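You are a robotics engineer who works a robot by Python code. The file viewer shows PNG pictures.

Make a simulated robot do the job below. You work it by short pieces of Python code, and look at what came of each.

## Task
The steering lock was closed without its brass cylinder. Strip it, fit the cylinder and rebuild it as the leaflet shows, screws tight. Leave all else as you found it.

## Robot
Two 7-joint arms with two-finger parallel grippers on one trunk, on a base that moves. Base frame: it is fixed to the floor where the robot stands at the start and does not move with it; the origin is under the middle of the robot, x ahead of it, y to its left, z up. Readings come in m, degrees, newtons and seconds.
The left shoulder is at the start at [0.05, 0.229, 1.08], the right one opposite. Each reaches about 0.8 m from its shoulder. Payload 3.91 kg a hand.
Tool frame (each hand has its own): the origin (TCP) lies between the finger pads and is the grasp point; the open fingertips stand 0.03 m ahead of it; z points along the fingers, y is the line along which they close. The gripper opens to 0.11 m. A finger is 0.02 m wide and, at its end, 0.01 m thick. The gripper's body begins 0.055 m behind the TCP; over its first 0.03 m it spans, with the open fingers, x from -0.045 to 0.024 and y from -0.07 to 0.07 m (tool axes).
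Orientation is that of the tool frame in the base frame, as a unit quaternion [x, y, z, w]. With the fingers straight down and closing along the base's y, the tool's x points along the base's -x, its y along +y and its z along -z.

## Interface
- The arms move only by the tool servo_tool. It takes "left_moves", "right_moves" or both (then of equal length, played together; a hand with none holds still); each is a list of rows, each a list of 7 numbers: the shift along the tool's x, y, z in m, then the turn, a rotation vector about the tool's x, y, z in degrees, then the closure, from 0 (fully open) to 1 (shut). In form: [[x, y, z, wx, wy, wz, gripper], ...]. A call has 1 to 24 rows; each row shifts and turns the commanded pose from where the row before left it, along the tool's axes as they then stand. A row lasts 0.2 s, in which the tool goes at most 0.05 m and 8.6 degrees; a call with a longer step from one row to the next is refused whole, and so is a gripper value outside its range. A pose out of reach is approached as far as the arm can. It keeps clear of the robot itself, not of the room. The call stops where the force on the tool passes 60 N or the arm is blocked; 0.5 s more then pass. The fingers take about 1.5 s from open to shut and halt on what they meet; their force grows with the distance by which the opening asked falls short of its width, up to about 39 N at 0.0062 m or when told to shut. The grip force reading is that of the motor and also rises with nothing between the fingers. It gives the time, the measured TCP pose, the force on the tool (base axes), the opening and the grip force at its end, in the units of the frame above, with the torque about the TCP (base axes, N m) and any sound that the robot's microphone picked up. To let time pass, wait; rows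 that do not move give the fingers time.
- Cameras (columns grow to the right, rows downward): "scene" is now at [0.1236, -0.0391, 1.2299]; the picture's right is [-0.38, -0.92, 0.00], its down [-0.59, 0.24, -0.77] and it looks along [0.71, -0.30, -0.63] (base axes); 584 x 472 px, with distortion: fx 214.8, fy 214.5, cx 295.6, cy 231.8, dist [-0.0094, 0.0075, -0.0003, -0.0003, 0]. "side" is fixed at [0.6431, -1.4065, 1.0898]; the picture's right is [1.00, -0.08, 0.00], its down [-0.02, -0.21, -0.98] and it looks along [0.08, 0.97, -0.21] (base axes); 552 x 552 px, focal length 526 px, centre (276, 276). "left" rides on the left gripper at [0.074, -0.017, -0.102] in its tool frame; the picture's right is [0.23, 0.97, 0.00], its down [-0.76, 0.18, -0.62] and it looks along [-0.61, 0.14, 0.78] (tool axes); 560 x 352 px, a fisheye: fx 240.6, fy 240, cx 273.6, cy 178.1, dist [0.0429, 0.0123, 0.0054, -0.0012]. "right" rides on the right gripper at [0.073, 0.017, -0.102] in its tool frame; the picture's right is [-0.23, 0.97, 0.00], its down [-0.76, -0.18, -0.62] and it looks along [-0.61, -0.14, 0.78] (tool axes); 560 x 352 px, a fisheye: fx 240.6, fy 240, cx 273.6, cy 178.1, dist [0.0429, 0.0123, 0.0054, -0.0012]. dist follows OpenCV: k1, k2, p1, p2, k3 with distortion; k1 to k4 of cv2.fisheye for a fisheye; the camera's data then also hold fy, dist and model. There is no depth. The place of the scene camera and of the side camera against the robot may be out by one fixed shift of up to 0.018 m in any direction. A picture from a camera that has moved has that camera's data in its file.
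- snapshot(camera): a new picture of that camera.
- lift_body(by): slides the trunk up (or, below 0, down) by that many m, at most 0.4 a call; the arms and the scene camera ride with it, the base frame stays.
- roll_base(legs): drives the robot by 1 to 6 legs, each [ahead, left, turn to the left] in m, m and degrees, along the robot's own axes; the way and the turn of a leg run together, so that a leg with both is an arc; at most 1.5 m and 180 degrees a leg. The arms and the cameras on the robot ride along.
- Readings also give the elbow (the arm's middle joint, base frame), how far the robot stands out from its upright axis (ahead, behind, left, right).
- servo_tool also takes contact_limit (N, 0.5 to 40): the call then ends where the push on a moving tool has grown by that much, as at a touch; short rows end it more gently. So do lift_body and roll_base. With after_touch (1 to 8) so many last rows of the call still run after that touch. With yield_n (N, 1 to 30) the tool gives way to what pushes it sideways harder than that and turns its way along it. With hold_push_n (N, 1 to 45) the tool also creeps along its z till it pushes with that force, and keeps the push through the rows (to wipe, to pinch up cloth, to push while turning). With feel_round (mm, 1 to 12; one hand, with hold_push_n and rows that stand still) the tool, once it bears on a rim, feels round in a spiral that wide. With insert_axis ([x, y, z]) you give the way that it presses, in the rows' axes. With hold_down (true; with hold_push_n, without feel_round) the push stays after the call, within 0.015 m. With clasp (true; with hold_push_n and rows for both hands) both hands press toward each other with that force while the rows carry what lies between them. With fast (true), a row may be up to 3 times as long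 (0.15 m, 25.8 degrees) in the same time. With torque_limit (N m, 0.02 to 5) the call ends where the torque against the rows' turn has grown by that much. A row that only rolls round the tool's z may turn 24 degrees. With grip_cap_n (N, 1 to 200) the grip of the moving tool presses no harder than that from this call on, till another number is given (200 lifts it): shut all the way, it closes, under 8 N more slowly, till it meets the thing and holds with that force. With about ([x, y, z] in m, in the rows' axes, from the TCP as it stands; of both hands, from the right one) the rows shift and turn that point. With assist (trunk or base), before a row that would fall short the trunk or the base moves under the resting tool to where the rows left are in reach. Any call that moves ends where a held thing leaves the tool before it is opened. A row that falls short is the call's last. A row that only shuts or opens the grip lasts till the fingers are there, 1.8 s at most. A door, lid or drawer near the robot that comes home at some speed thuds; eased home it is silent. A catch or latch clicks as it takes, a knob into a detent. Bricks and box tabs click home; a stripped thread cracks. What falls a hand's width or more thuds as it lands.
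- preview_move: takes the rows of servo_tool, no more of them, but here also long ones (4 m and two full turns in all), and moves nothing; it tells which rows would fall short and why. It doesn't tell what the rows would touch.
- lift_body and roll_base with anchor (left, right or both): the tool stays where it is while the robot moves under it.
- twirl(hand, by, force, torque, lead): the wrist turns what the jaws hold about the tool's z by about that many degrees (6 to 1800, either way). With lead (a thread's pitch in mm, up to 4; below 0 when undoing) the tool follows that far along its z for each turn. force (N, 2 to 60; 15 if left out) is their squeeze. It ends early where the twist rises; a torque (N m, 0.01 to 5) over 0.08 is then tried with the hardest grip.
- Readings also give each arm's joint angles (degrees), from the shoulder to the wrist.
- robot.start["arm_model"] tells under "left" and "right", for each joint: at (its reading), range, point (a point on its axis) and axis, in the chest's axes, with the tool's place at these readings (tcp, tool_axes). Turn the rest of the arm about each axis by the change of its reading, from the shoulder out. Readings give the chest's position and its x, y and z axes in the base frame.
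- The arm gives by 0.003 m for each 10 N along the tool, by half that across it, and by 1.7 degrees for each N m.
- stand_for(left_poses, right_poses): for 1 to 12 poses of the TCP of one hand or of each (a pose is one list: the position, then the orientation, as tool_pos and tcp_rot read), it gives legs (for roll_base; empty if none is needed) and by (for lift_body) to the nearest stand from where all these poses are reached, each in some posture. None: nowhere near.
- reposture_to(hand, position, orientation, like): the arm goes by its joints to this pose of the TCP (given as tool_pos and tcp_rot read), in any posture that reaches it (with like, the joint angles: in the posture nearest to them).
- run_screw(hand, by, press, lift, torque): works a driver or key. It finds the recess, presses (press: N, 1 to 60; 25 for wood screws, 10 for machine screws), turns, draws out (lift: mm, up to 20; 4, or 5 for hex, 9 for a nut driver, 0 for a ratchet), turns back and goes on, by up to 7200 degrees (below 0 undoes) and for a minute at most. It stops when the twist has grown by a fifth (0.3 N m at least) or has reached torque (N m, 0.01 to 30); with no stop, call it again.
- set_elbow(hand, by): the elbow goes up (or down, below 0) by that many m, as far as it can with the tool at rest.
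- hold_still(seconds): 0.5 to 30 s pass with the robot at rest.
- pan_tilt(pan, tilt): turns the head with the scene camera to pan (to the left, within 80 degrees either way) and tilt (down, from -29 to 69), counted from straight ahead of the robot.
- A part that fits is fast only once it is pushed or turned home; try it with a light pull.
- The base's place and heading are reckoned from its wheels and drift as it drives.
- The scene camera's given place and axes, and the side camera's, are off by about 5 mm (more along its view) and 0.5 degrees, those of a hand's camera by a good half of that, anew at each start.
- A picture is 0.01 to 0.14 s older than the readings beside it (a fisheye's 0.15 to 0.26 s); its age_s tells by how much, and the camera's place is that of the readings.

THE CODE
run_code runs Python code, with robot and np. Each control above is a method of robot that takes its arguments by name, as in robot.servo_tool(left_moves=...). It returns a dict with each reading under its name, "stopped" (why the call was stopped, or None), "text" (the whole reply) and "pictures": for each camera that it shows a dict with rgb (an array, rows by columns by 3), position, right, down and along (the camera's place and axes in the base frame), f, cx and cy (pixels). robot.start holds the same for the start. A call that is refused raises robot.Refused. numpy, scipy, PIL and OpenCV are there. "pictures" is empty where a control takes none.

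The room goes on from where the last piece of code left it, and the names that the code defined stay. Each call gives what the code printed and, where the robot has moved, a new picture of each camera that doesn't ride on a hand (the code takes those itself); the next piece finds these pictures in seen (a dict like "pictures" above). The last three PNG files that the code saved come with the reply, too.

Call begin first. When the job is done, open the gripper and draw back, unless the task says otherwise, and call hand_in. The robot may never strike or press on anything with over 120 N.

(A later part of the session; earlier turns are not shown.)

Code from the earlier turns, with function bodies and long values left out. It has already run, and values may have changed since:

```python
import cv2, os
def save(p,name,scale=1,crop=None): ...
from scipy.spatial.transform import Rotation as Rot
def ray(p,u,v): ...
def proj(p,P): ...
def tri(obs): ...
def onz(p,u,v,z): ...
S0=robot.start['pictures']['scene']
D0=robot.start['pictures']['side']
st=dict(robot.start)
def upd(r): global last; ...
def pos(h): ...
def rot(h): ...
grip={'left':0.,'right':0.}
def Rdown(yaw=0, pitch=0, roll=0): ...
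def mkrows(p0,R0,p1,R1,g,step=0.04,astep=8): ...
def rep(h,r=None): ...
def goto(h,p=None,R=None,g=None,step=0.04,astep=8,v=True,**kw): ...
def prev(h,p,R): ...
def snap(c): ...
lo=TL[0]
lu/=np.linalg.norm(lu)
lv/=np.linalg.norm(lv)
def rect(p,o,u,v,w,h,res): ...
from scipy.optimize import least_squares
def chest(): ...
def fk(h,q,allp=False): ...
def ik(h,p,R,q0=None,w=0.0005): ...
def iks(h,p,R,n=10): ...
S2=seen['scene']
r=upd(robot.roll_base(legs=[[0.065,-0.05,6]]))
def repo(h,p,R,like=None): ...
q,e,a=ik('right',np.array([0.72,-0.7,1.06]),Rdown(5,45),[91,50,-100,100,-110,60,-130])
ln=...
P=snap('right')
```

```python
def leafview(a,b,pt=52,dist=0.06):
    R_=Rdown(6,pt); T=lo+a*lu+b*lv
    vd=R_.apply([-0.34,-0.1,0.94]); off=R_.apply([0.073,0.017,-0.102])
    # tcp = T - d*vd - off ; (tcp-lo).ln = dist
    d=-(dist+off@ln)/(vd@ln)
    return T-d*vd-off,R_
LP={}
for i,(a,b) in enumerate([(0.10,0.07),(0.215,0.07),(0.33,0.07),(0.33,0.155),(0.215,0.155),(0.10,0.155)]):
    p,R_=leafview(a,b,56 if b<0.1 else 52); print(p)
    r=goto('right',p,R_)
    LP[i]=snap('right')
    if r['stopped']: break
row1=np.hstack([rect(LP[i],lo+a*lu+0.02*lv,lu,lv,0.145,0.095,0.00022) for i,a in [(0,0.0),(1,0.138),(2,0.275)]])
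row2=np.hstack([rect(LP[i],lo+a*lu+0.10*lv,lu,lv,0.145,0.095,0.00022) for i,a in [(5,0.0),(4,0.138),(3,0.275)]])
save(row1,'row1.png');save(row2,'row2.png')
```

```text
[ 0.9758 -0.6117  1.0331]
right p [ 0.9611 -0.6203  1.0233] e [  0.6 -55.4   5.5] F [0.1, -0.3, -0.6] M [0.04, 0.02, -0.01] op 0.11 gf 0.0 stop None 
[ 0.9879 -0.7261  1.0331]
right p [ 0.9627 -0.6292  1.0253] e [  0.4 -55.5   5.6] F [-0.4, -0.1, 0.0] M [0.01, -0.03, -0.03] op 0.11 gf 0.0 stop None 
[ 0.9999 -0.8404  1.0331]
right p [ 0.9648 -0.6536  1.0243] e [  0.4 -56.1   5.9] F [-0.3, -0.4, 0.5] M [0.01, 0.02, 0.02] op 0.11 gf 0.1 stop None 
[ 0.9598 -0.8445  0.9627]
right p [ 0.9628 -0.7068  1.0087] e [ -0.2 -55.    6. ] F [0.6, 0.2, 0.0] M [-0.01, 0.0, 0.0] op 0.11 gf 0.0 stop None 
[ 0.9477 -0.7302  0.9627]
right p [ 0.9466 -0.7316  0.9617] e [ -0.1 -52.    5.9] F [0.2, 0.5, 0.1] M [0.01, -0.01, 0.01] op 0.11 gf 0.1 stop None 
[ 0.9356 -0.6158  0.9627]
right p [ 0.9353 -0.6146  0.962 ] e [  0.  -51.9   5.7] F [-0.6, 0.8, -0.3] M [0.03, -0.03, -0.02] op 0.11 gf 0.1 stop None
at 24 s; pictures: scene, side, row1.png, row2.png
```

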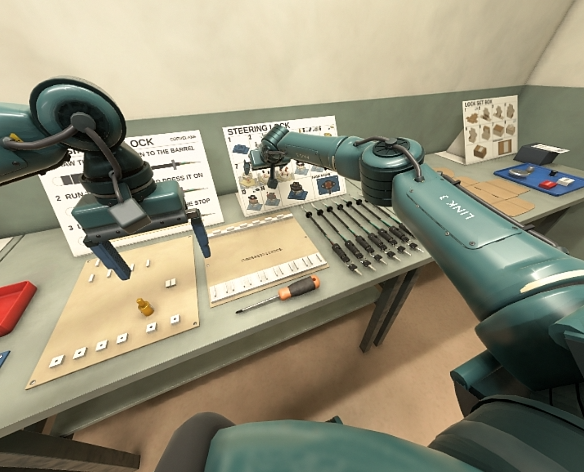

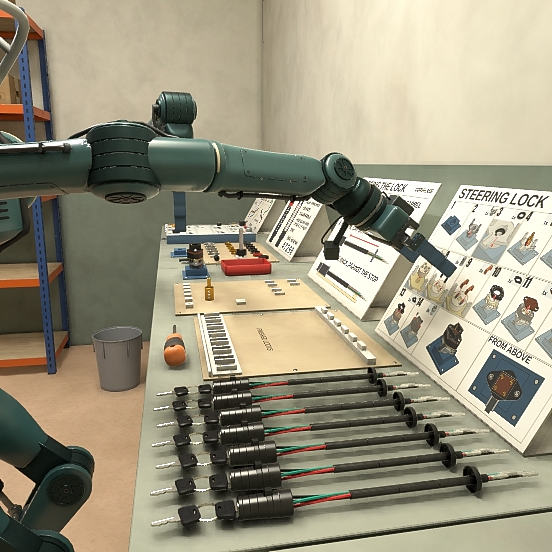

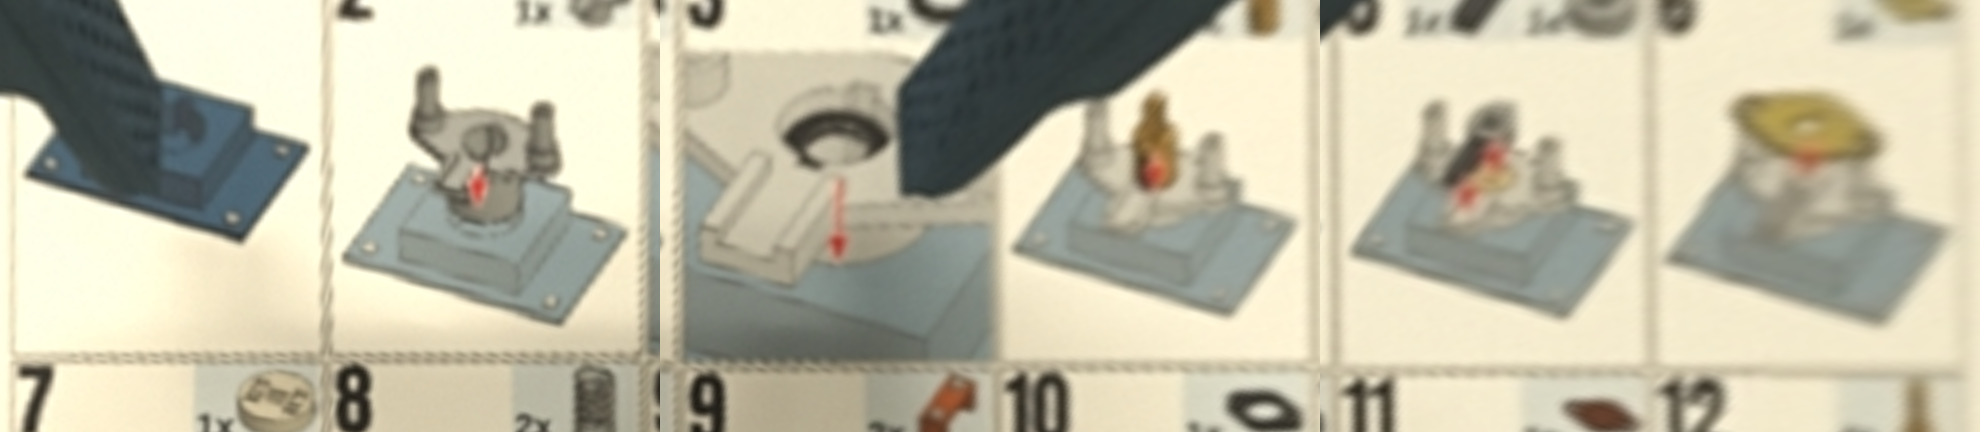

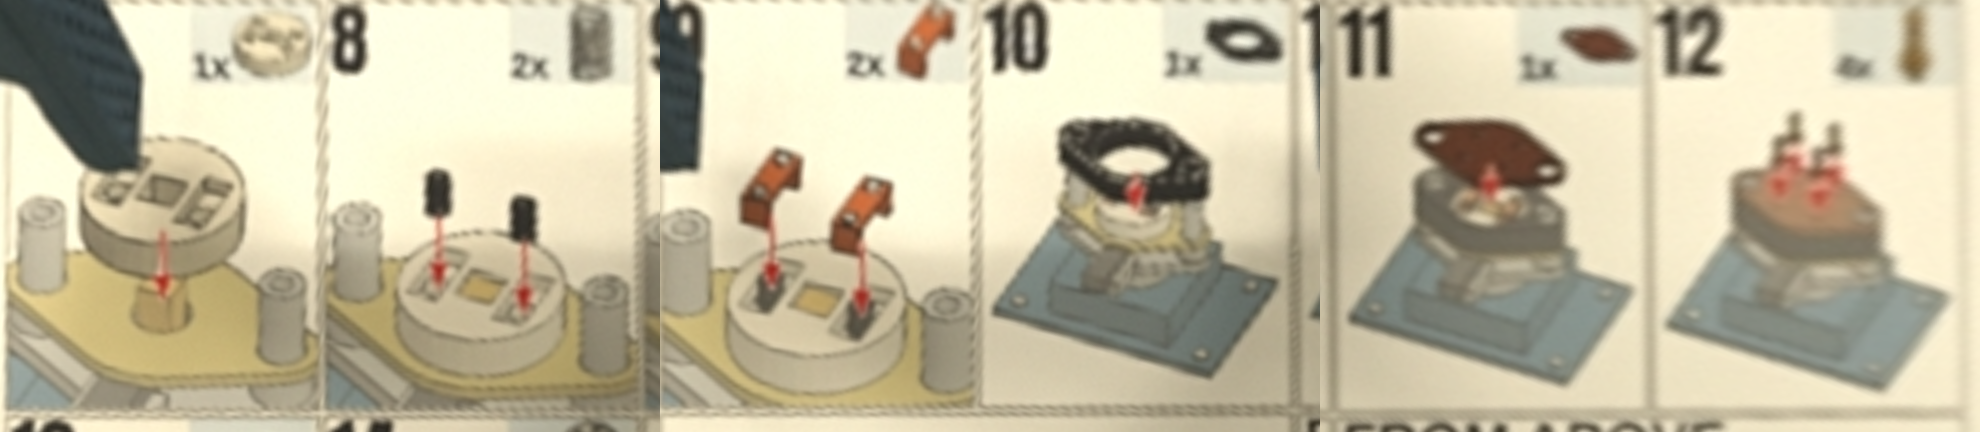

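```python
goto('right',[0.925,-0.575,0.965],Rdown(8,54)); LP[6]=snap('right')
goto('right',[0.94,-0.69,1.005],Rdown(4,62)); LP[7]=snap('right')
goto('right',[0.945,-0.80,1.005],Rdown(-4,62)); LP[8]=snap('right')
goto('right',[0.945,-0.82,0.965],Rdown(-4,54)); LP[9]=snap('right')
save(np.hstack([rect(LP[7],lo+0.138*lu+0.005*lv,lu,lv,0.145,0.1,0.00018),rect(LP[8],lo+0.25*lu+0.005*lv,lu,lv,0.17,0.1,0.00018)]),'row1.png')
save(np.hstack([rect(LP[6],lo+0.0*lu+0.10*lv,lu,lv,0.145,0.1,0.00018),rect(LP[9],lo+0.21*lu+0.10*lv,lu,lv,0.21,0.1,0.00018)]),'row2.png')
```

```text
right p [ 0.925  -0.5744  0.9661] e [ -0.2 -53.9   8.5] F [-0.5, 0.5, -0.1] M [-0.05, -0.02, 0.01] op 0.11 gf 0.1 stop None 
right p [ 0.9403 -0.6903  1.005 ] e [ -0.3 -62.    4.3] F [-0.8, -0.4, 0.2] M [-0.01, 0.05, -0.01] op 0.11 gf 0.0 stop None 
right p [ 0.9455 -0.8006  1.0047] e [  0.5 -62.2  -4.2] F [0.1, -0.2, 0.4] M [0.0, 0.05, -0.01] op 0.11 gf 0.0 stop None 
right p [ 0.9452 -0.8193  0.9625] e [  0.3 -53.9  -4.4] F [-0.4, 0.4, 0.0] M [-0.02, -0.05, -0.02] op 0.11 gf 0.1 stop None
at 28 s; pictures: scene, side, row1.png, row2.png
```

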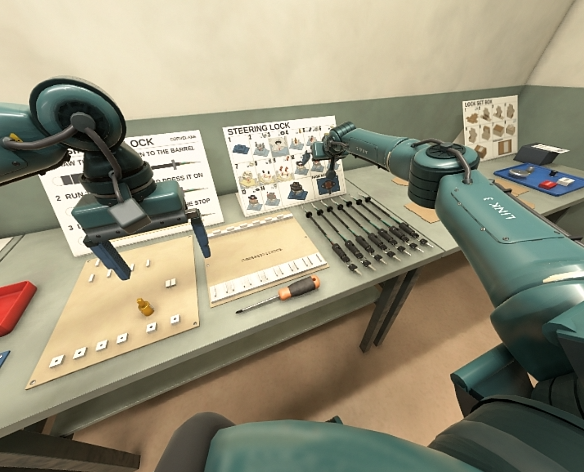

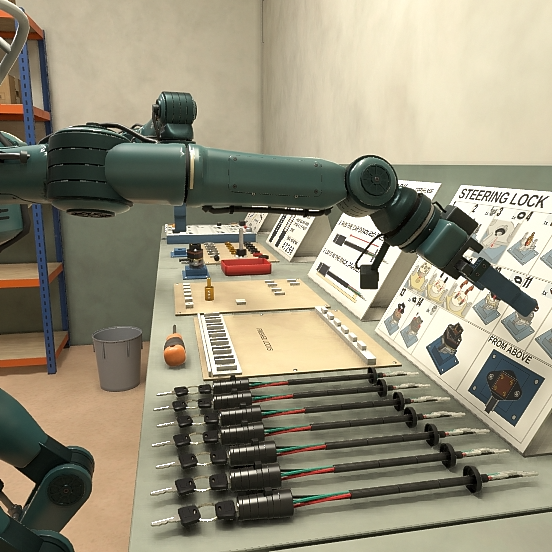

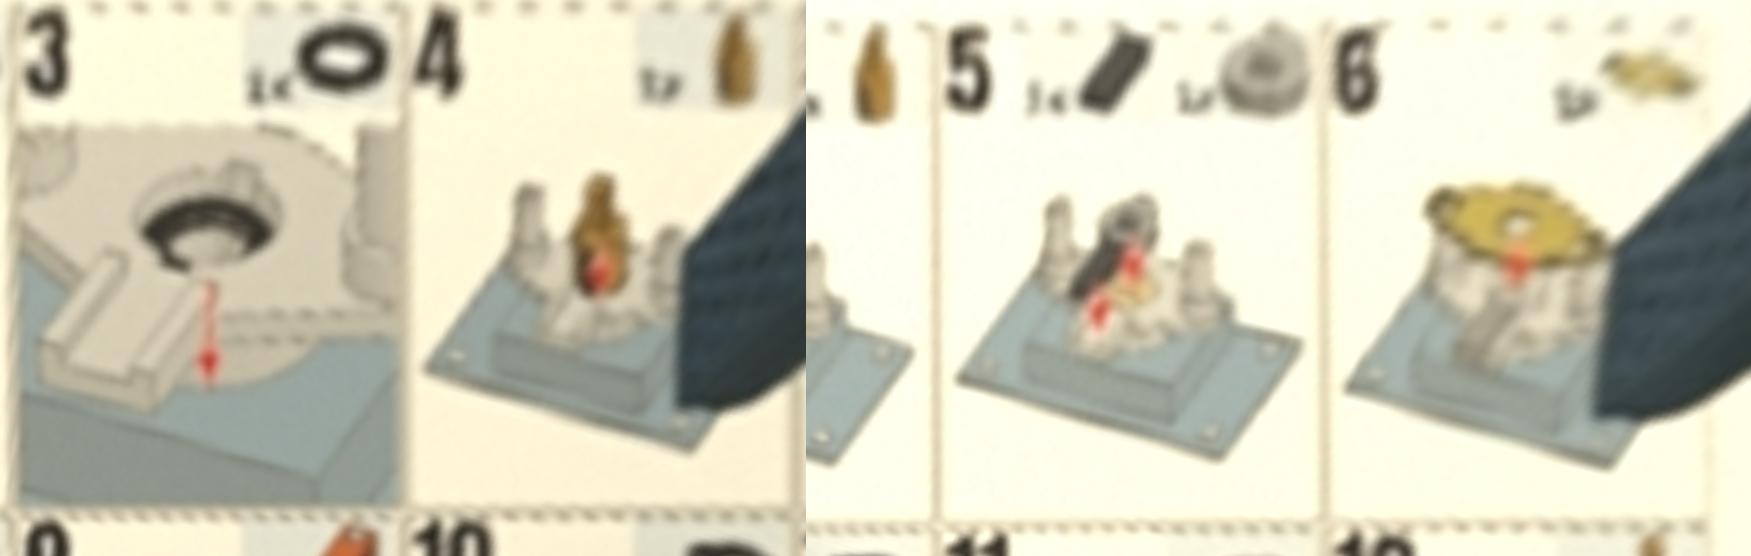

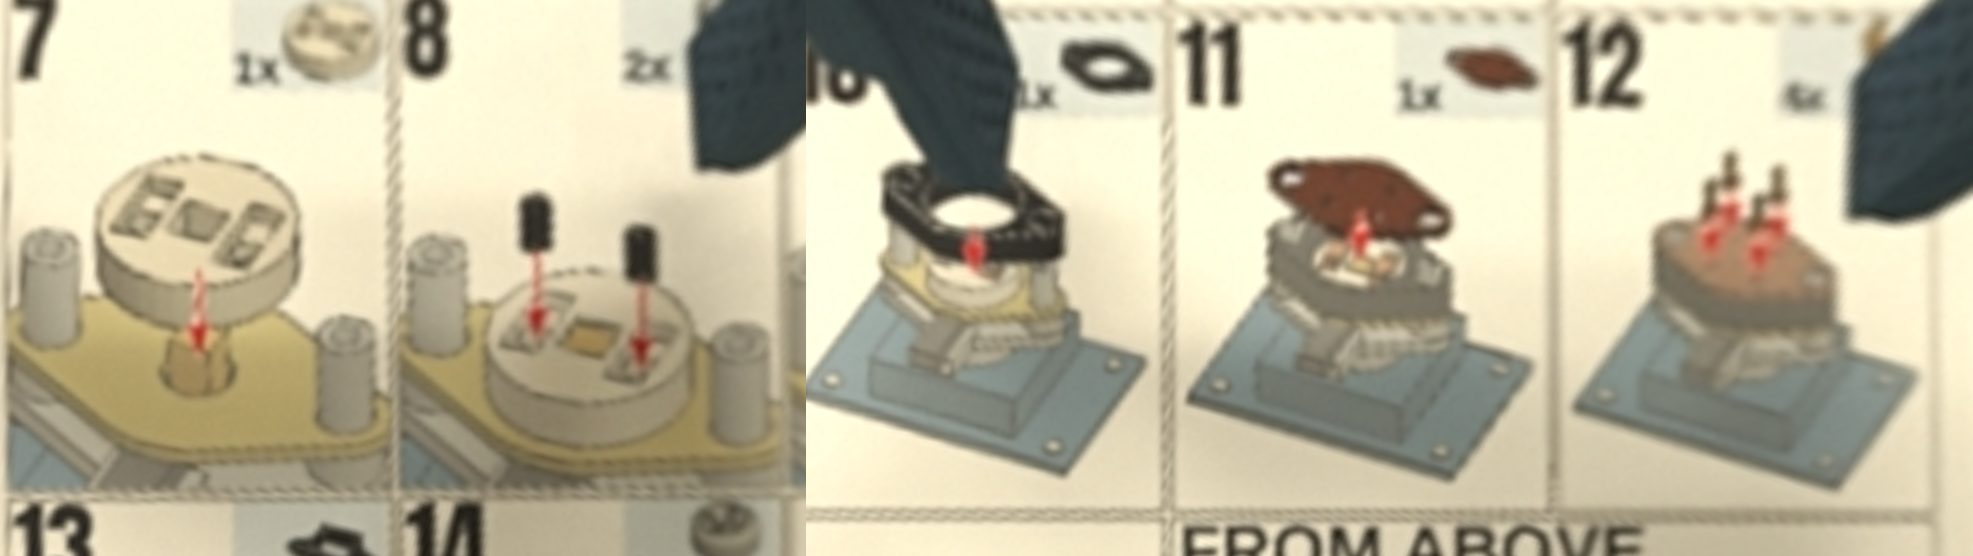

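```python
goto('right',[0.90,-0.80,0.92],Rdown(0,44)); LP[10]=snap('right')
goto('right',[0.885,-0.63,0.92],Rdown(6,44)); LP[11]=snap('right')
save(np.hstack([rect(LP[11],lo+0.0*lu+0.19*lv,lu,lv,0.21,0.1,0.00022),rect(LP[10],lo+0.21*lu+0.19*lv,lu,lv,0.21,0.1,0.00022)]),'row3.png')
goto('right',[0.72,-0.72,1.02],Rdown(6,25))
goto('right',[0.58,-0.72,1.0],Rdown(6,0)); print(st['right_joint angles'])
r=upd(robot.roll_base(legs=[[-0.03,0.335,0]])); print(r['stopped'],st['robot x, y, heading'],st['stands out']); rep('left');rep('right')
```

```text
right p [ 0.8993 -0.7994  0.9206] e [ -0.6 -43.9   0.2] F [-0.2, -0.2, 0.0] M [-0.02, -0.03, 0.02] op 0.11 gf 0.0 stop None 
right p [ 0.8854 -0.6308  0.9215] e [ -0.1 -44.1   6.1] F [0.2, 0.0, -1.0] M [-0.02, -0.02, 0.01] op 0.11 gf 0.0 stop None 
right p [ 0.7208 -0.7197  1.0209] e [  0.5 -25.1   6. ] F [0.3, -0.2, -0.2] M [0.01, 0.04, -0.03] op 0.11 gf 0.1 stop None 
right p [ 0.5802 -0.72    0.9997] e [-0.  -0.1  6. ] F [0.2, 0.3, 0.2] M [0.0, 0.03, -0.02] op 0.11 gf 0.2 stop None 
[120.8, 57.4, -107.7, 107.4, -72.2, 93.4, -132.1]
None [0.0714, -0.1634, 5.3] [0.474, 0.295, 0.409, 0.548]
left p [ 0.4809 -0.0553  1.0074] e [0.  0.1 5.5] F [0.6, 0.6, 0.0] M [0.01, -0.02, 0.02] op 0.1102 gf 0.1 stop None 
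right p [ 0.5174 -0.3924  1.0002] e [-0.  -0.1  5.5] F [0.4, 0.3, 0.2] M [0.02, -0.01, 0.01] op 0.11 gf 0.0 stop None
at 37 s; pictures: scene, side, row3.png
```

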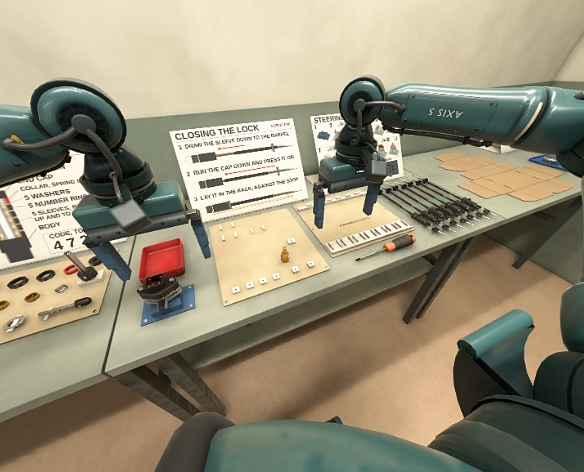

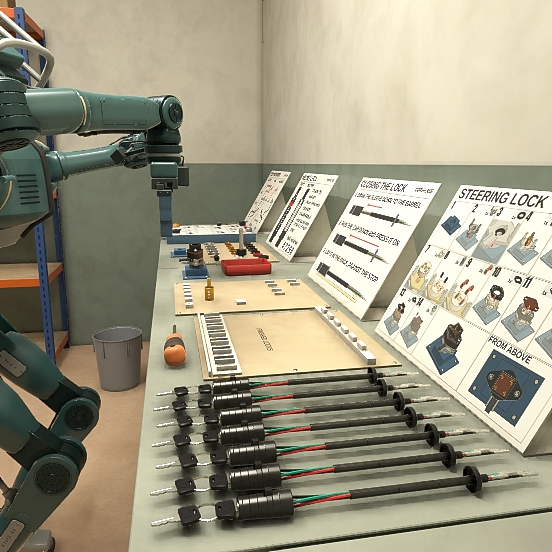

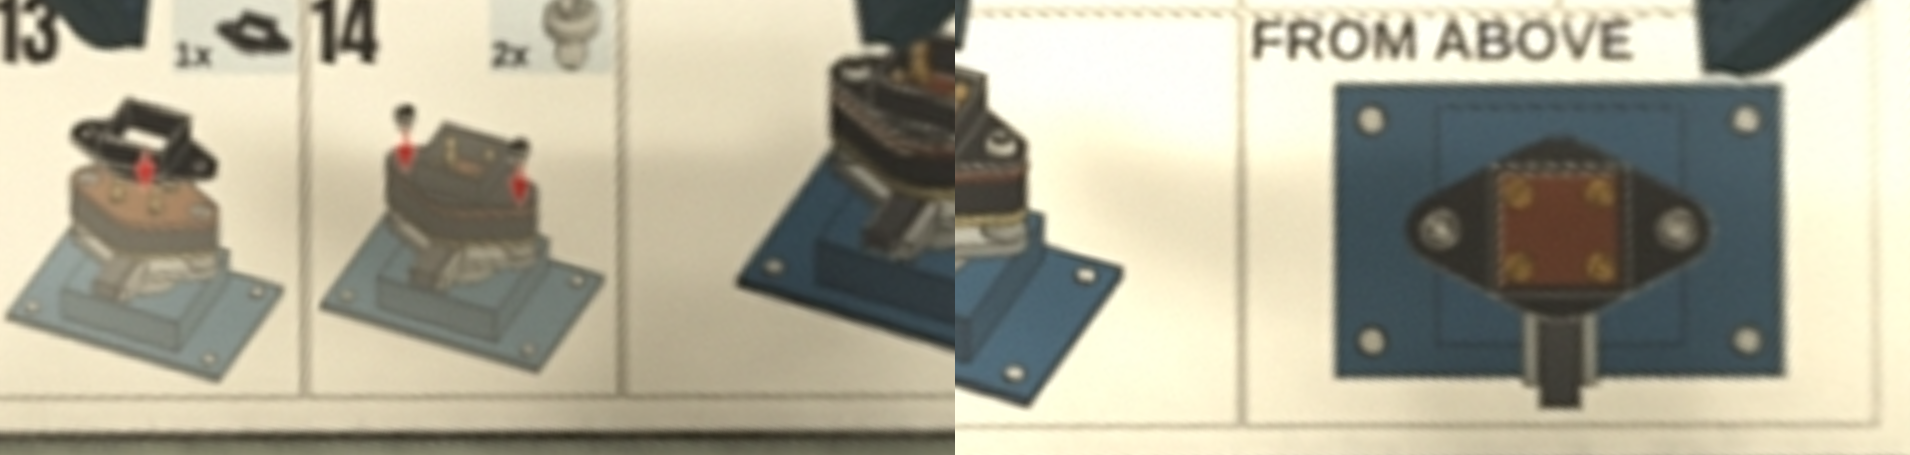

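```python
def shot(h):
    p=dict(snap(h)); p['h']=h; p['tp']=pos(h); p['tR']=rot(h); p['p0']={k:np.array(p[k]) for k in('position','right','down','along')}
    return p
def still(h,n=1,**kw):
    return upd(robot.servo_tool(**{h+'_moves':[[0,0,0,0,0,0,grip[h]]]*n},**kw))
def mosaic(ims,cols,name,scale=1):
    ims=[i['rgb'] if isinstance(i,dict) else i for i in ims]
    H=max(i.shape[0] for i in ims);W=max(i.shape[1] for i in ims)
    rows=(len(ims)+cols-1)//cols; M=np.zeros((rows*H,cols*W,3),np.uint8)
    for k,i in enumerate(ims): M[k//cols*H:k//cols*H+i.shape[0],k%cols*W:k%cols*W+i.shape[1]]=i
    save(M,name,scale)
goto('right',[0.50,-0.48,1.02],Rdown(-20,0))
CL=[]
for p,R_ in [([0.53,0.01,0.96],Rdown(6)),([0.54,0.0,0.945],Rdown(50)),([0.545,-0.01,0.95],Rdown(96)),([0.56,0.0,0.96],Rdown(140)),([0.56,0.01,0.95],Rdown(186)),([0.545,0.04,0.96],Rdown(96,-35))]:
    r=goto('left',p,R_); still('left'); CL.append(shot('left'))
print(st['left_joint angles'])
mosaic(CL,2,'m.png',1.5)
```

```text
right p [ 0.5    -0.4788  1.0203] e [ -0.1  -0.  -20.2] F [-0.6, -0.2, 0.4] M [-0.02, 0.0, 0.02] op 0.11 gf 0.0 stop None 
left p [0.5319 0.0102 0.9602] e [-0.1  0.1  5.8] F [-0.7, -0.6, 0.3] M [0.01, 0.01, 0.03] op 0.1102 gf 0.0 stop None 
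left p [0.539  0.0009 0.9454] e [-0.2 -0.2 50.2] F [0.2, 0.7, -0.4] M [-0.04, -0.03, 0.01] op 0.1102 gf 0.0 stop None 
left p [ 0.5451 -0.0104  0.9493] e [-0.1  0.2 96.2] F [-0.3, -0.6, -0.4] M [0.0, 0.01, 0.0] op 0.1102 gf 0.0 stop None 
left p [0.5596 0.0004 0.961 ] e [ -0.4  -0.3 140. ] F [0.8, -0.3, -0.4] M [-0.04, 0.03, 0.01] op 0.1102 gf 0.1 stop None 
left p [0.5609 0.0098 0.95  ] e [   0.1   -0.1 -173.9] F [-0.5, -0.6, -0.4] M [-0.01, -0.03, 0.01] op 0.1102 gf 0.0 stop None 
left p [0.5442 0.0388 0.9599] e [ 0.3 35.  95.9] F [-0.1, 0.5, -0.1] M [-0.01, -0.03, -0.01] op 0.1102 gf 0.1 stop None 
[81.6, 49.7, -71.9, 94.3, -69.6, 77.5, -46.2]
at 50 s; pictures: scene, side, m.png
```

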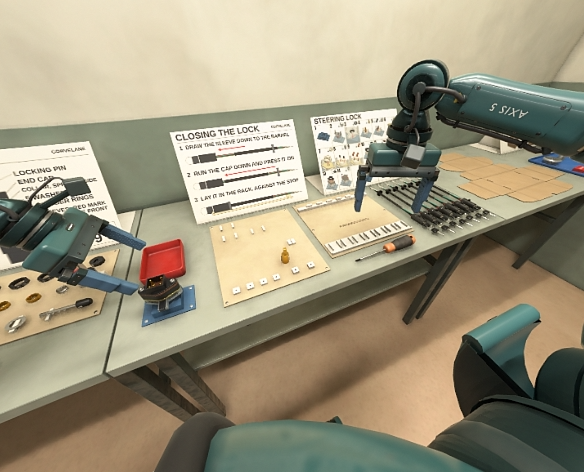

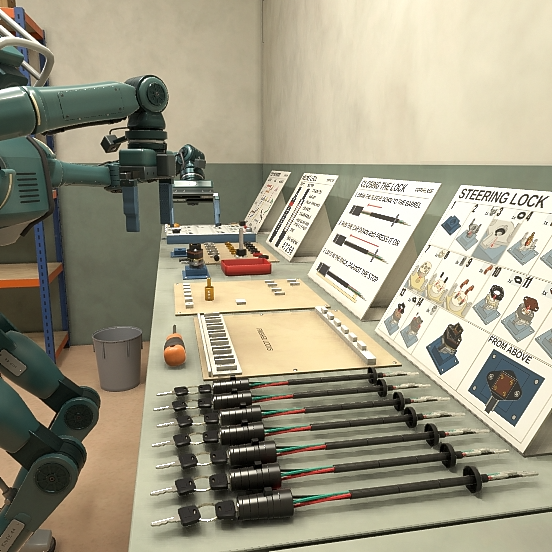

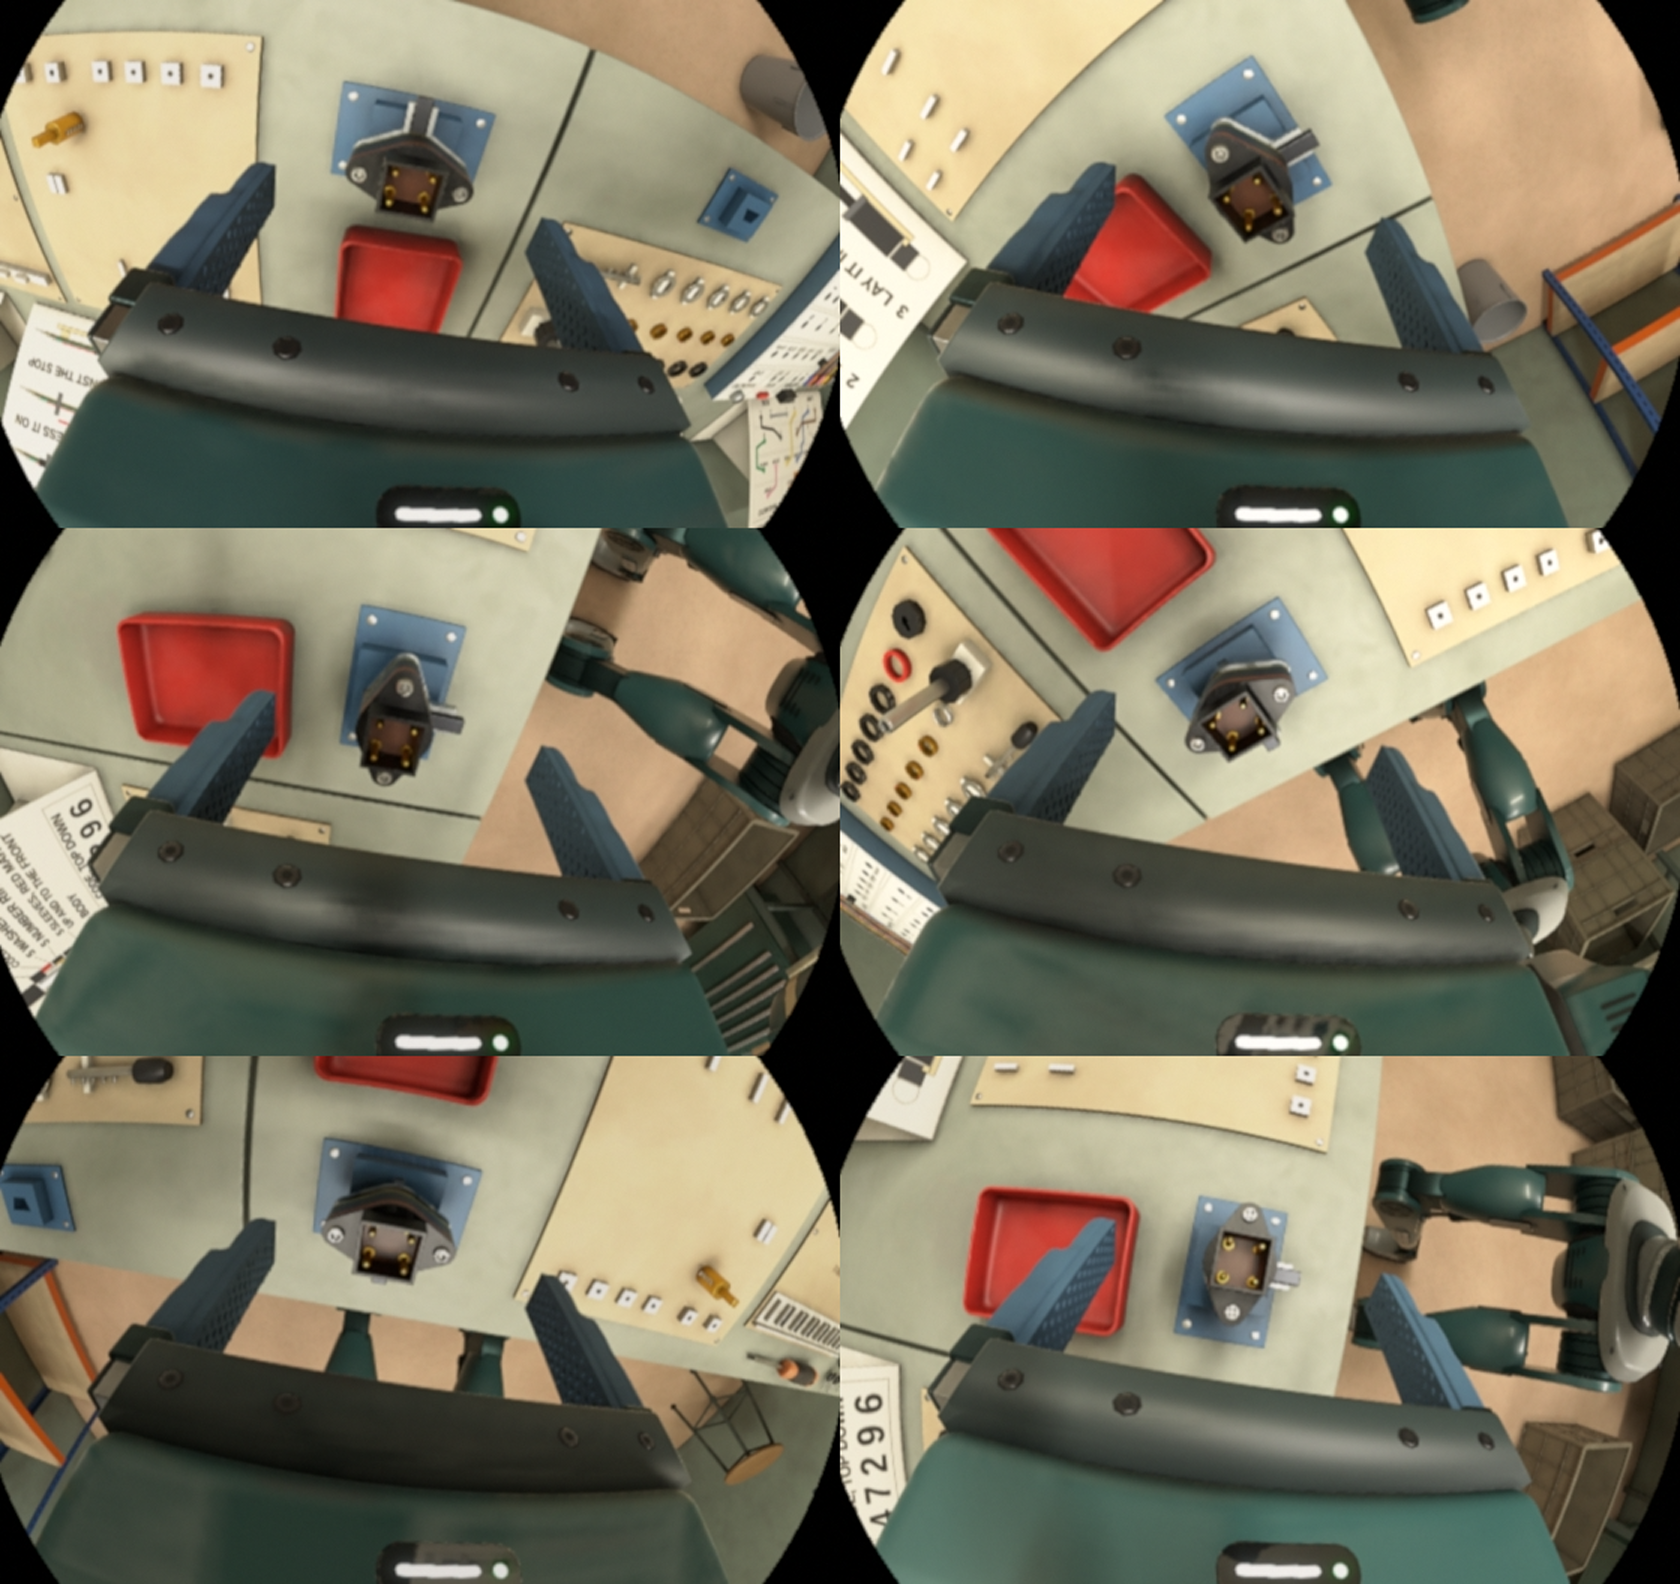

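```python
for p,R_ in [([0.54,0.07,0.94],Rdown(96,-60)),([0.50,0.05,0.94],Rdown(135,-50)),([0.49,0.02,0.93],Rdown(150,-30))]:
    r=goto('left',p,R_); still('left'); CL.append(shot('left'))
goto('left',[0.47,0.2,1.02],Rdown(110,-40)); print(st['left_joint angles'])
CR=[]
for p,R_ in [([0.55,-0.25,0.95],Rdown(6)),([0.53,-0.12,0.94],Rdown(-20)),([0.53,0.01,0.945],Rdown(6)),([0.545,0.02,0.95],Rdown(-40)),([0.545,0.02,0.94],Rdown(-84)),([0.56,0.01,0.95],Rdown(-130)),([0.56,0.0,0.94],Rdown(-174)),([0.55,-0.02,0.95],Rdown(-84,-35)),([0.55,-0.05,0.93],Rdown(-84,-60)),([0.50,-0.03,0.93],Rdown(-130,-45))]:
    r=goto('right',p,R_); still('right'); CR.append(shot('right'))
print(st['right_joint angles'])
mosaic(CL[6:]+CR[:3],2,'m1.png',1.5);mosaic(CR[3:],2,'m2.png',1.5)
```

```text
left p [0.5398 0.0701 0.9414] e [-0.3 60.3 95.7] F [0.1, -0.7, 0.0] M [0.0, 0.01, 0.02] op 0.1102 gf 0.1 stop None 
left p [0.501  0.051  0.9382] e [ -0.2  49.7 134.8] F [-0.2, -0.1, 0.4] M [-0.02, 0.02, 0.01] op 0.1102 gf 0.0 stop None 
left p [0.4893 0.02   0.9301] e [ -0.   29.9 150.3] F [-0.4, 0.8, 0.5] M [0.01, 0.02, 0.04] op 0.1102 gf 0.0 stop None 
left p [0.4706 0.2025 1.0191] e [ -0.1  40.5 109.9] F [-0.6, 1.2, -0.1] M [-0.02, -0.01, -0.02] op 0.1102 gf 0.0 stop None 
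[82.4, 78.9, -65.7, 100.1, -56.4, 81.7, -51.7]
right p [ 0.5481 -0.2496  0.9509] e [0.  0.3 5.8] F [-0.6, 0.2, -0.5] M [0.0, -0.01, 0.0] op 0.11 gf 0.0 stop None 
right p [ 0.5301 -0.1204  0.94  ] e [  0.3  -0.4 -19.9] F [-0.1, -0.1, -0.7] M [-0.01, 0.0, 0.01] op 0.11 gf 0.1 stop None 
right p [0.5297 0.0108 0.9445] e [-0.3  0.4  6.1] F [0.3, -0.1, -0.5] M [0.01, 0.01, 0.02] op 0.11 gf 0.0 stop None 
right p [0.5452 0.0196 0.9501] e [  0.8  -0.1 -40.1] F [-0.5, 0.4, 0.3] M [0.01, 0.02, -0.02] op 0.11 gf 0.1 stop None 
right p [0.5468 0.018  0.9398] e [ -0.6   0.  -84.1] F [0.2, -0.2, -0.5] M [-0.01, -0.01, -0.01] op 0.11 gf 0.0 stop None 
right p [0.5589 0.0118 0.9507] e [   0.3    0.  -130.3] F [0.1, -0.5, -0.1] M [-0.02, -0.03, 0.0] op 0.11 gf 0.0 stop None 
right p [ 0.5594 -0.0009  0.9396] e [  -0.1    0.3 -174. ] F [-0.6, -0.4, 0.6] M [0.01, -0.02, 0.01] op 0.11 gf 0.0 stop None 
right p [ 0.5502 -0.0185  0.9488] e [ -0.2  35.  -83.9] F [-0.3, -0.7, 0.3] M [0.0, 0.01, 0.01] op 0.11 gf 0.0 stop None 
right p [ 0.5504 -0.0523  0.9305] e [  0.3  60.2 -83.6] F [-0.1, 0.5, -0.6] M [0.02, 0.0, -0.02] op 0.11 gf 0.1 stop None 
right p [ 0.5006 -0.0284  0.9306] e [   0.2   45.1 -130. ] F [-0.3, -0.7, -0.5] M [-0.01, -0.01, -0.02] op 0.11 gf 0.0 stop None 
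[103.6, 14.8, -106.4, 112.0, -127.1, 50.1, 72.2]
at 78 s; pictures: scene, side, m1.png
```

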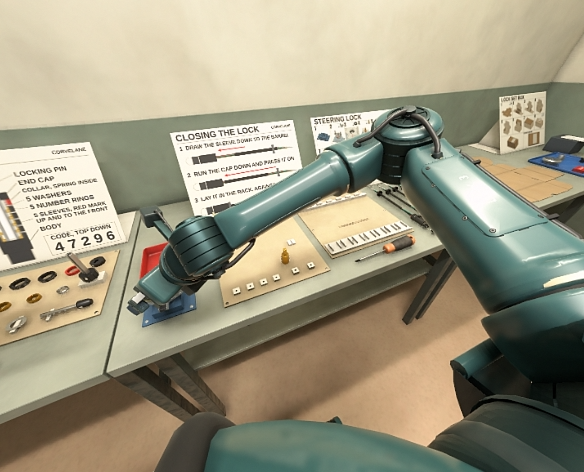

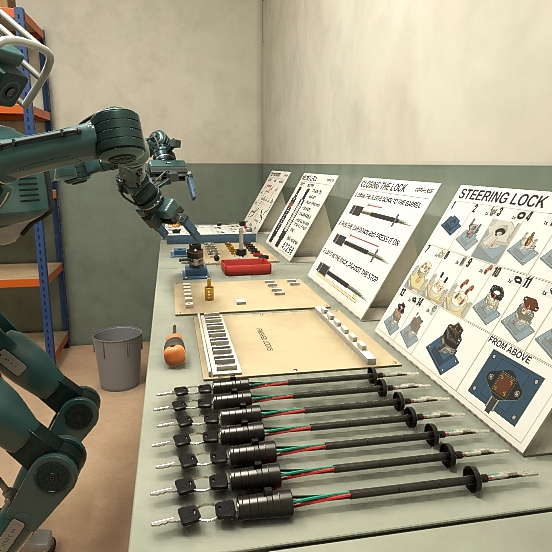

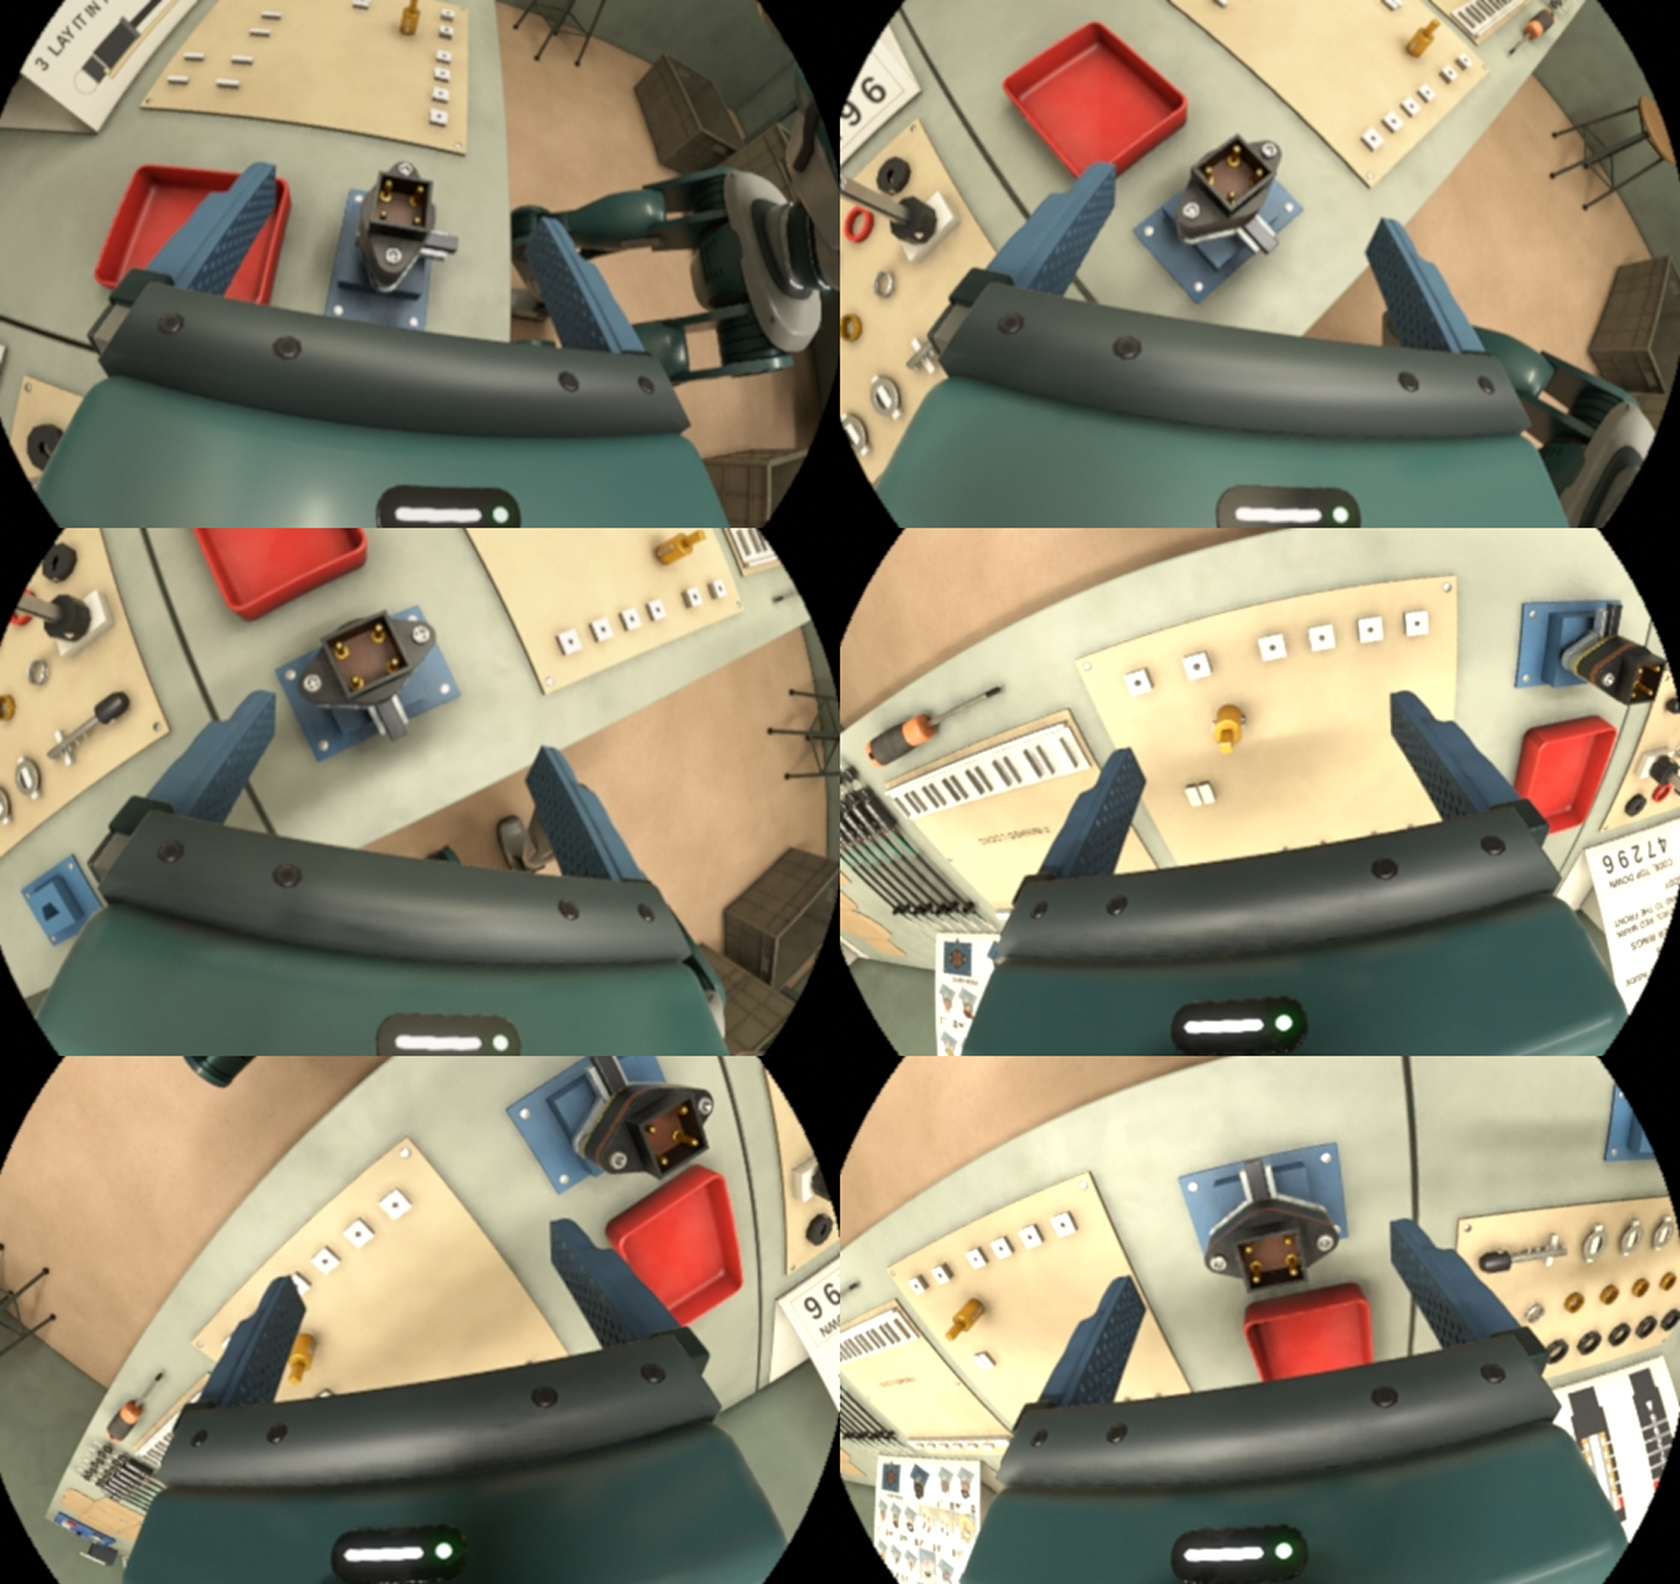

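```python
def m2(u,v,k,s=1.5): return ((u+0.5)/s-0.5-560*(k%2),(v+0.5)/s-0.5-352*(k//2))
man={'FR':[(0,354,96),(5,1277,1221)],'FL':[(0,482,122),(5,1255,1336)],'BR':[(4,466,1181),(5,1208,1207),(0,343,167)],'BL':[(4,334,1153),(5,1187,1325)],
'SR':[(0,358,174),(4,442,1255),(5,1250,1213)],'SL':[(0,461,194),(4,335,1235),(5,1231,1311)],
'H1':[(0,210,76),(4,567,1280)],'H2':[(0,171,73),(4,598,1290)],'H3':[(0,134,72),(4,627,1297)],'H4':[(0,100,71),(4,653,1305)],'H5':[(0,53,72),(4,689,1317)]}
PT={}
for n,l in man.items():
    X,e=tri([(CL[k],*m2(u,v,k)) for k,u,v in l]);PT[n]=X;print(n,X,e)
PT['H6']=tri([(CL[4],*m2(714,1323,4)),(CR[0],*m2(1138,682,3))])[0]
def blob(p,X,kind):
    uv=proj(p,X); im=p['rgb'].astype(float); d=np.linalg.norm(X-p['position']); px=p['f']/d*0.001
    if not(12<uv[0]<548 and 10<uv[1]<215): return None
    if kind=='bolt': g=im[...,0]; s=2.2*px
    elif kind=='hole': g=-im[...,2]; s=1.5*px
    else: g=im.mean(2); s=3.2*px
    g=cv2.resize(g,None,fx=4,fy=4,interpolation=cv2.INTER_CUBIC)
    s=max(s,1.0)*4
    dg=cv2.GaussianBlur(g,(0,0),s)-cv2.GaussianBlur(g,(0,0),s*1.5)
    c=((uv+0.5)*4-0.5).round().astype(int); w=int(4*(win if kind!='hole' else min(win,4)))
    sub=dg[c[1]-w:c[1]+w+1,c[0]-w:c[0]+w+1]
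    j,i=np.unravel_index(sub.argmax(),sub.shape)
    if i in(0,2*w) or j in (0,2*w) or sub.max()<6: return None
    fi=0.5*(sub[j,i-1]-sub[j,i+1])/(sub[j,i-1]-2*sub[j,i]+sub[j,i+1]); fj=0.5*(sub[j-1,i]-sub[j+1,i])/(sub[j-1,i]-2*sub[j,i]+sub[j+1,i])
    return (np.array([c[0]-w+i+fi,c[1]-w+j+fj])+0.5)/4-0.5
CAL={'left':np.zeros(6),'right':np.zeros(6)}
def corr(p,c=None):
    c=CAL[p['h']] if c is None else c
    M=np.array([p['p0']['right'],p['p0']['down'],p['p0']['along']]).T
    q=dict(p); q['position']=p['p0']['position']+M@c[:3]*0.001
    M2=M@Rot.from_rotvec(np.radians(c[3:6])).as_matrix()
    q['right'],q['down'],q['along']=M2.T
    return q
kind=lambda n:'hole' if n[0]=='H' else 'screw' if n[0]=='S' else 'bolt'
ALL=CL+CR
def ba(win_):
    global win,OB; win=win_
    OB=[]
    for k,p in enumerate(ALL):
        q=corr(p)
        for n in PT:
            uv=blob(q,PT[n],kind(n))
            if uv is not None: OB.append((k,n,uv))
    names=list(PT)
    def f(x):
        cs={'left':x[:6],'right':x[6:12]}; Q=[corr(p,cs[p['h']]) for p in ALL]; P3=dict(zip(names,x[12:].reshape(-1,3)*0.001))
        return np.concatenate([proj(Q[k],P3[n])-uv for k,n,uv in OB]+[x[:12]*np.tile([.02]*3+[.2]*3,2)])
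    s=least_squares(f,np.r_[CAL['left'],CAL['right'],np.concatenate([PT[n] for n in names])*1000],loss='cauchy',f_scale=0.5)
    CAL['left'],CAL['right']=s.x[:6],s.x[6:12]
    for n,X in zip(names,s.x[12:].reshape(-1,3)): PT[n]=X*0.001
    e=s.fun[:-12].reshape(-1,2); print(len(OB),'med',np.median(np.linalg.norm(e,axis=1)),CAL)
    return e
e=ba(6);e=ba(4);e=ba(2)
for n in PT: print(n,PT[n])
for k in range(len(ALL)):
    ee=np.array([x for x,o in zip(e,OB) if o[0]==k]); print(k,len(ee),np.median(ee,0).round(2),np.median(np.linalg.norm(ee,axis=1)).round(2))
```

```text
FR [ 0.5213 -0.0344  0.8029] [0.0002 0.0002]
FL [0.5105 0.0602 0.7966] [0.0002 0.0002]
BR [ 0.5767 -0.0275  0.8044] [0.0007 0.0004 0.0007]
BL [0.5657 0.0663 0.802 ] [0.0002 0.0002]
SR [ 0.5474 -0.0149  0.8731] [0.0003 0.0006 0.0006]
SL [0.5406 0.0453 0.8729] [0.0006 0.0008 0.0012]
H1 [ 0.5317 -0.1426  0.8053] [0.0004 0.0004]
H2 [ 0.5346 -0.1753  0.8074] [0.0002 0.0002]
H3 [ 0.5391 -0.2103  0.8068] [0.0004 0.0004]
H4 [ 0.5427 -0.2452  0.8075] [0.0004 0.0004]
H5 [ 0.5487 -0.2978  0.8109] [0.0001 0.0001]
120 med 0.6734038430807181 {'left': array([ 0.982 ,  3.2252,  1.8641,  0.6233, -0.0874,  0.2035]), 'right': array([-5.7046, -0.2504, -1.1154, -0.2156,  0.246 ,  0.1309])}
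146 med 0.5863920087597908 {'left': array([ 0.8823,  1.8295,  3.376 ,  0.395 , -0.0807,  0.2362]), 'right': array([-3.7553,  0.419 , -1.4963, -0.1499, -0.2102, -0.2357])}
140 med 0.5389559342148446 {'left': array([ 0.8206,  1.0753,  2.9564,  0.1965, -0.0537,  0.1929]), 'right': array([-3.6993,  0.3414, -1.7788, -0.196 , -0.192 , -0.3646])}
FR [ 0.5224 -0.0338  0.8026]
FL [0.5118 0.0585 0.8028]
BR [ 0.5763 -0.0278  0.8027]
BL [0.5662 0.0645 0.8029]
SR [ 0.5474 -0.0132  0.8739]
SL [0.5413 0.0445 0.8732]
H1 [ 0.5308 -0.1385  0.81  ]
H2 [ 0.5347 -0.1729  0.8095]
H3 [ 0.5384 -0.207   0.8098]
H4 [ 0.5422 -0.241   0.81  ]
H5 [ 0.5488 -0.2964  0.8108]
H6 [ 0.5518 -0.3373  0.8148]
0 11 [-0.15  0.1 ] 0.19
1 4 [-0.23 -0.9 ] 0.95
2 4 [0.43 0.39] 0.66
3 9 [ 0.82 -0.01] 1.26
4 10 [-0.01 -0.78] 0.97
5 8 [-0.41 -0.48] 0.61
6 8 [ 0.06 -0.07] 0.29
7 10 [0.69 0.29] 0.84
8 11 [-0.35  0.11] 0.43
9 2 [-0.65  1.78] 1.95
10 9 [0.14 0.05] 0.23
11 11 [-0.11  0.22] 0.28
12 5 [-0.35 -0.44] 0.83
13 6 [ 0.14 -0.43] 0.48
14 8 [0.06 0.04] 0.3
15 10 [-0.03  0.88] 0.88
16 6 [ 0.34 -0.19] 0.51
17 4 [0.24 0.17] 0.36
18 4 [-0.11 -0.65] 0.7
at 78 s; pictures: none, as the robot has not moved
```

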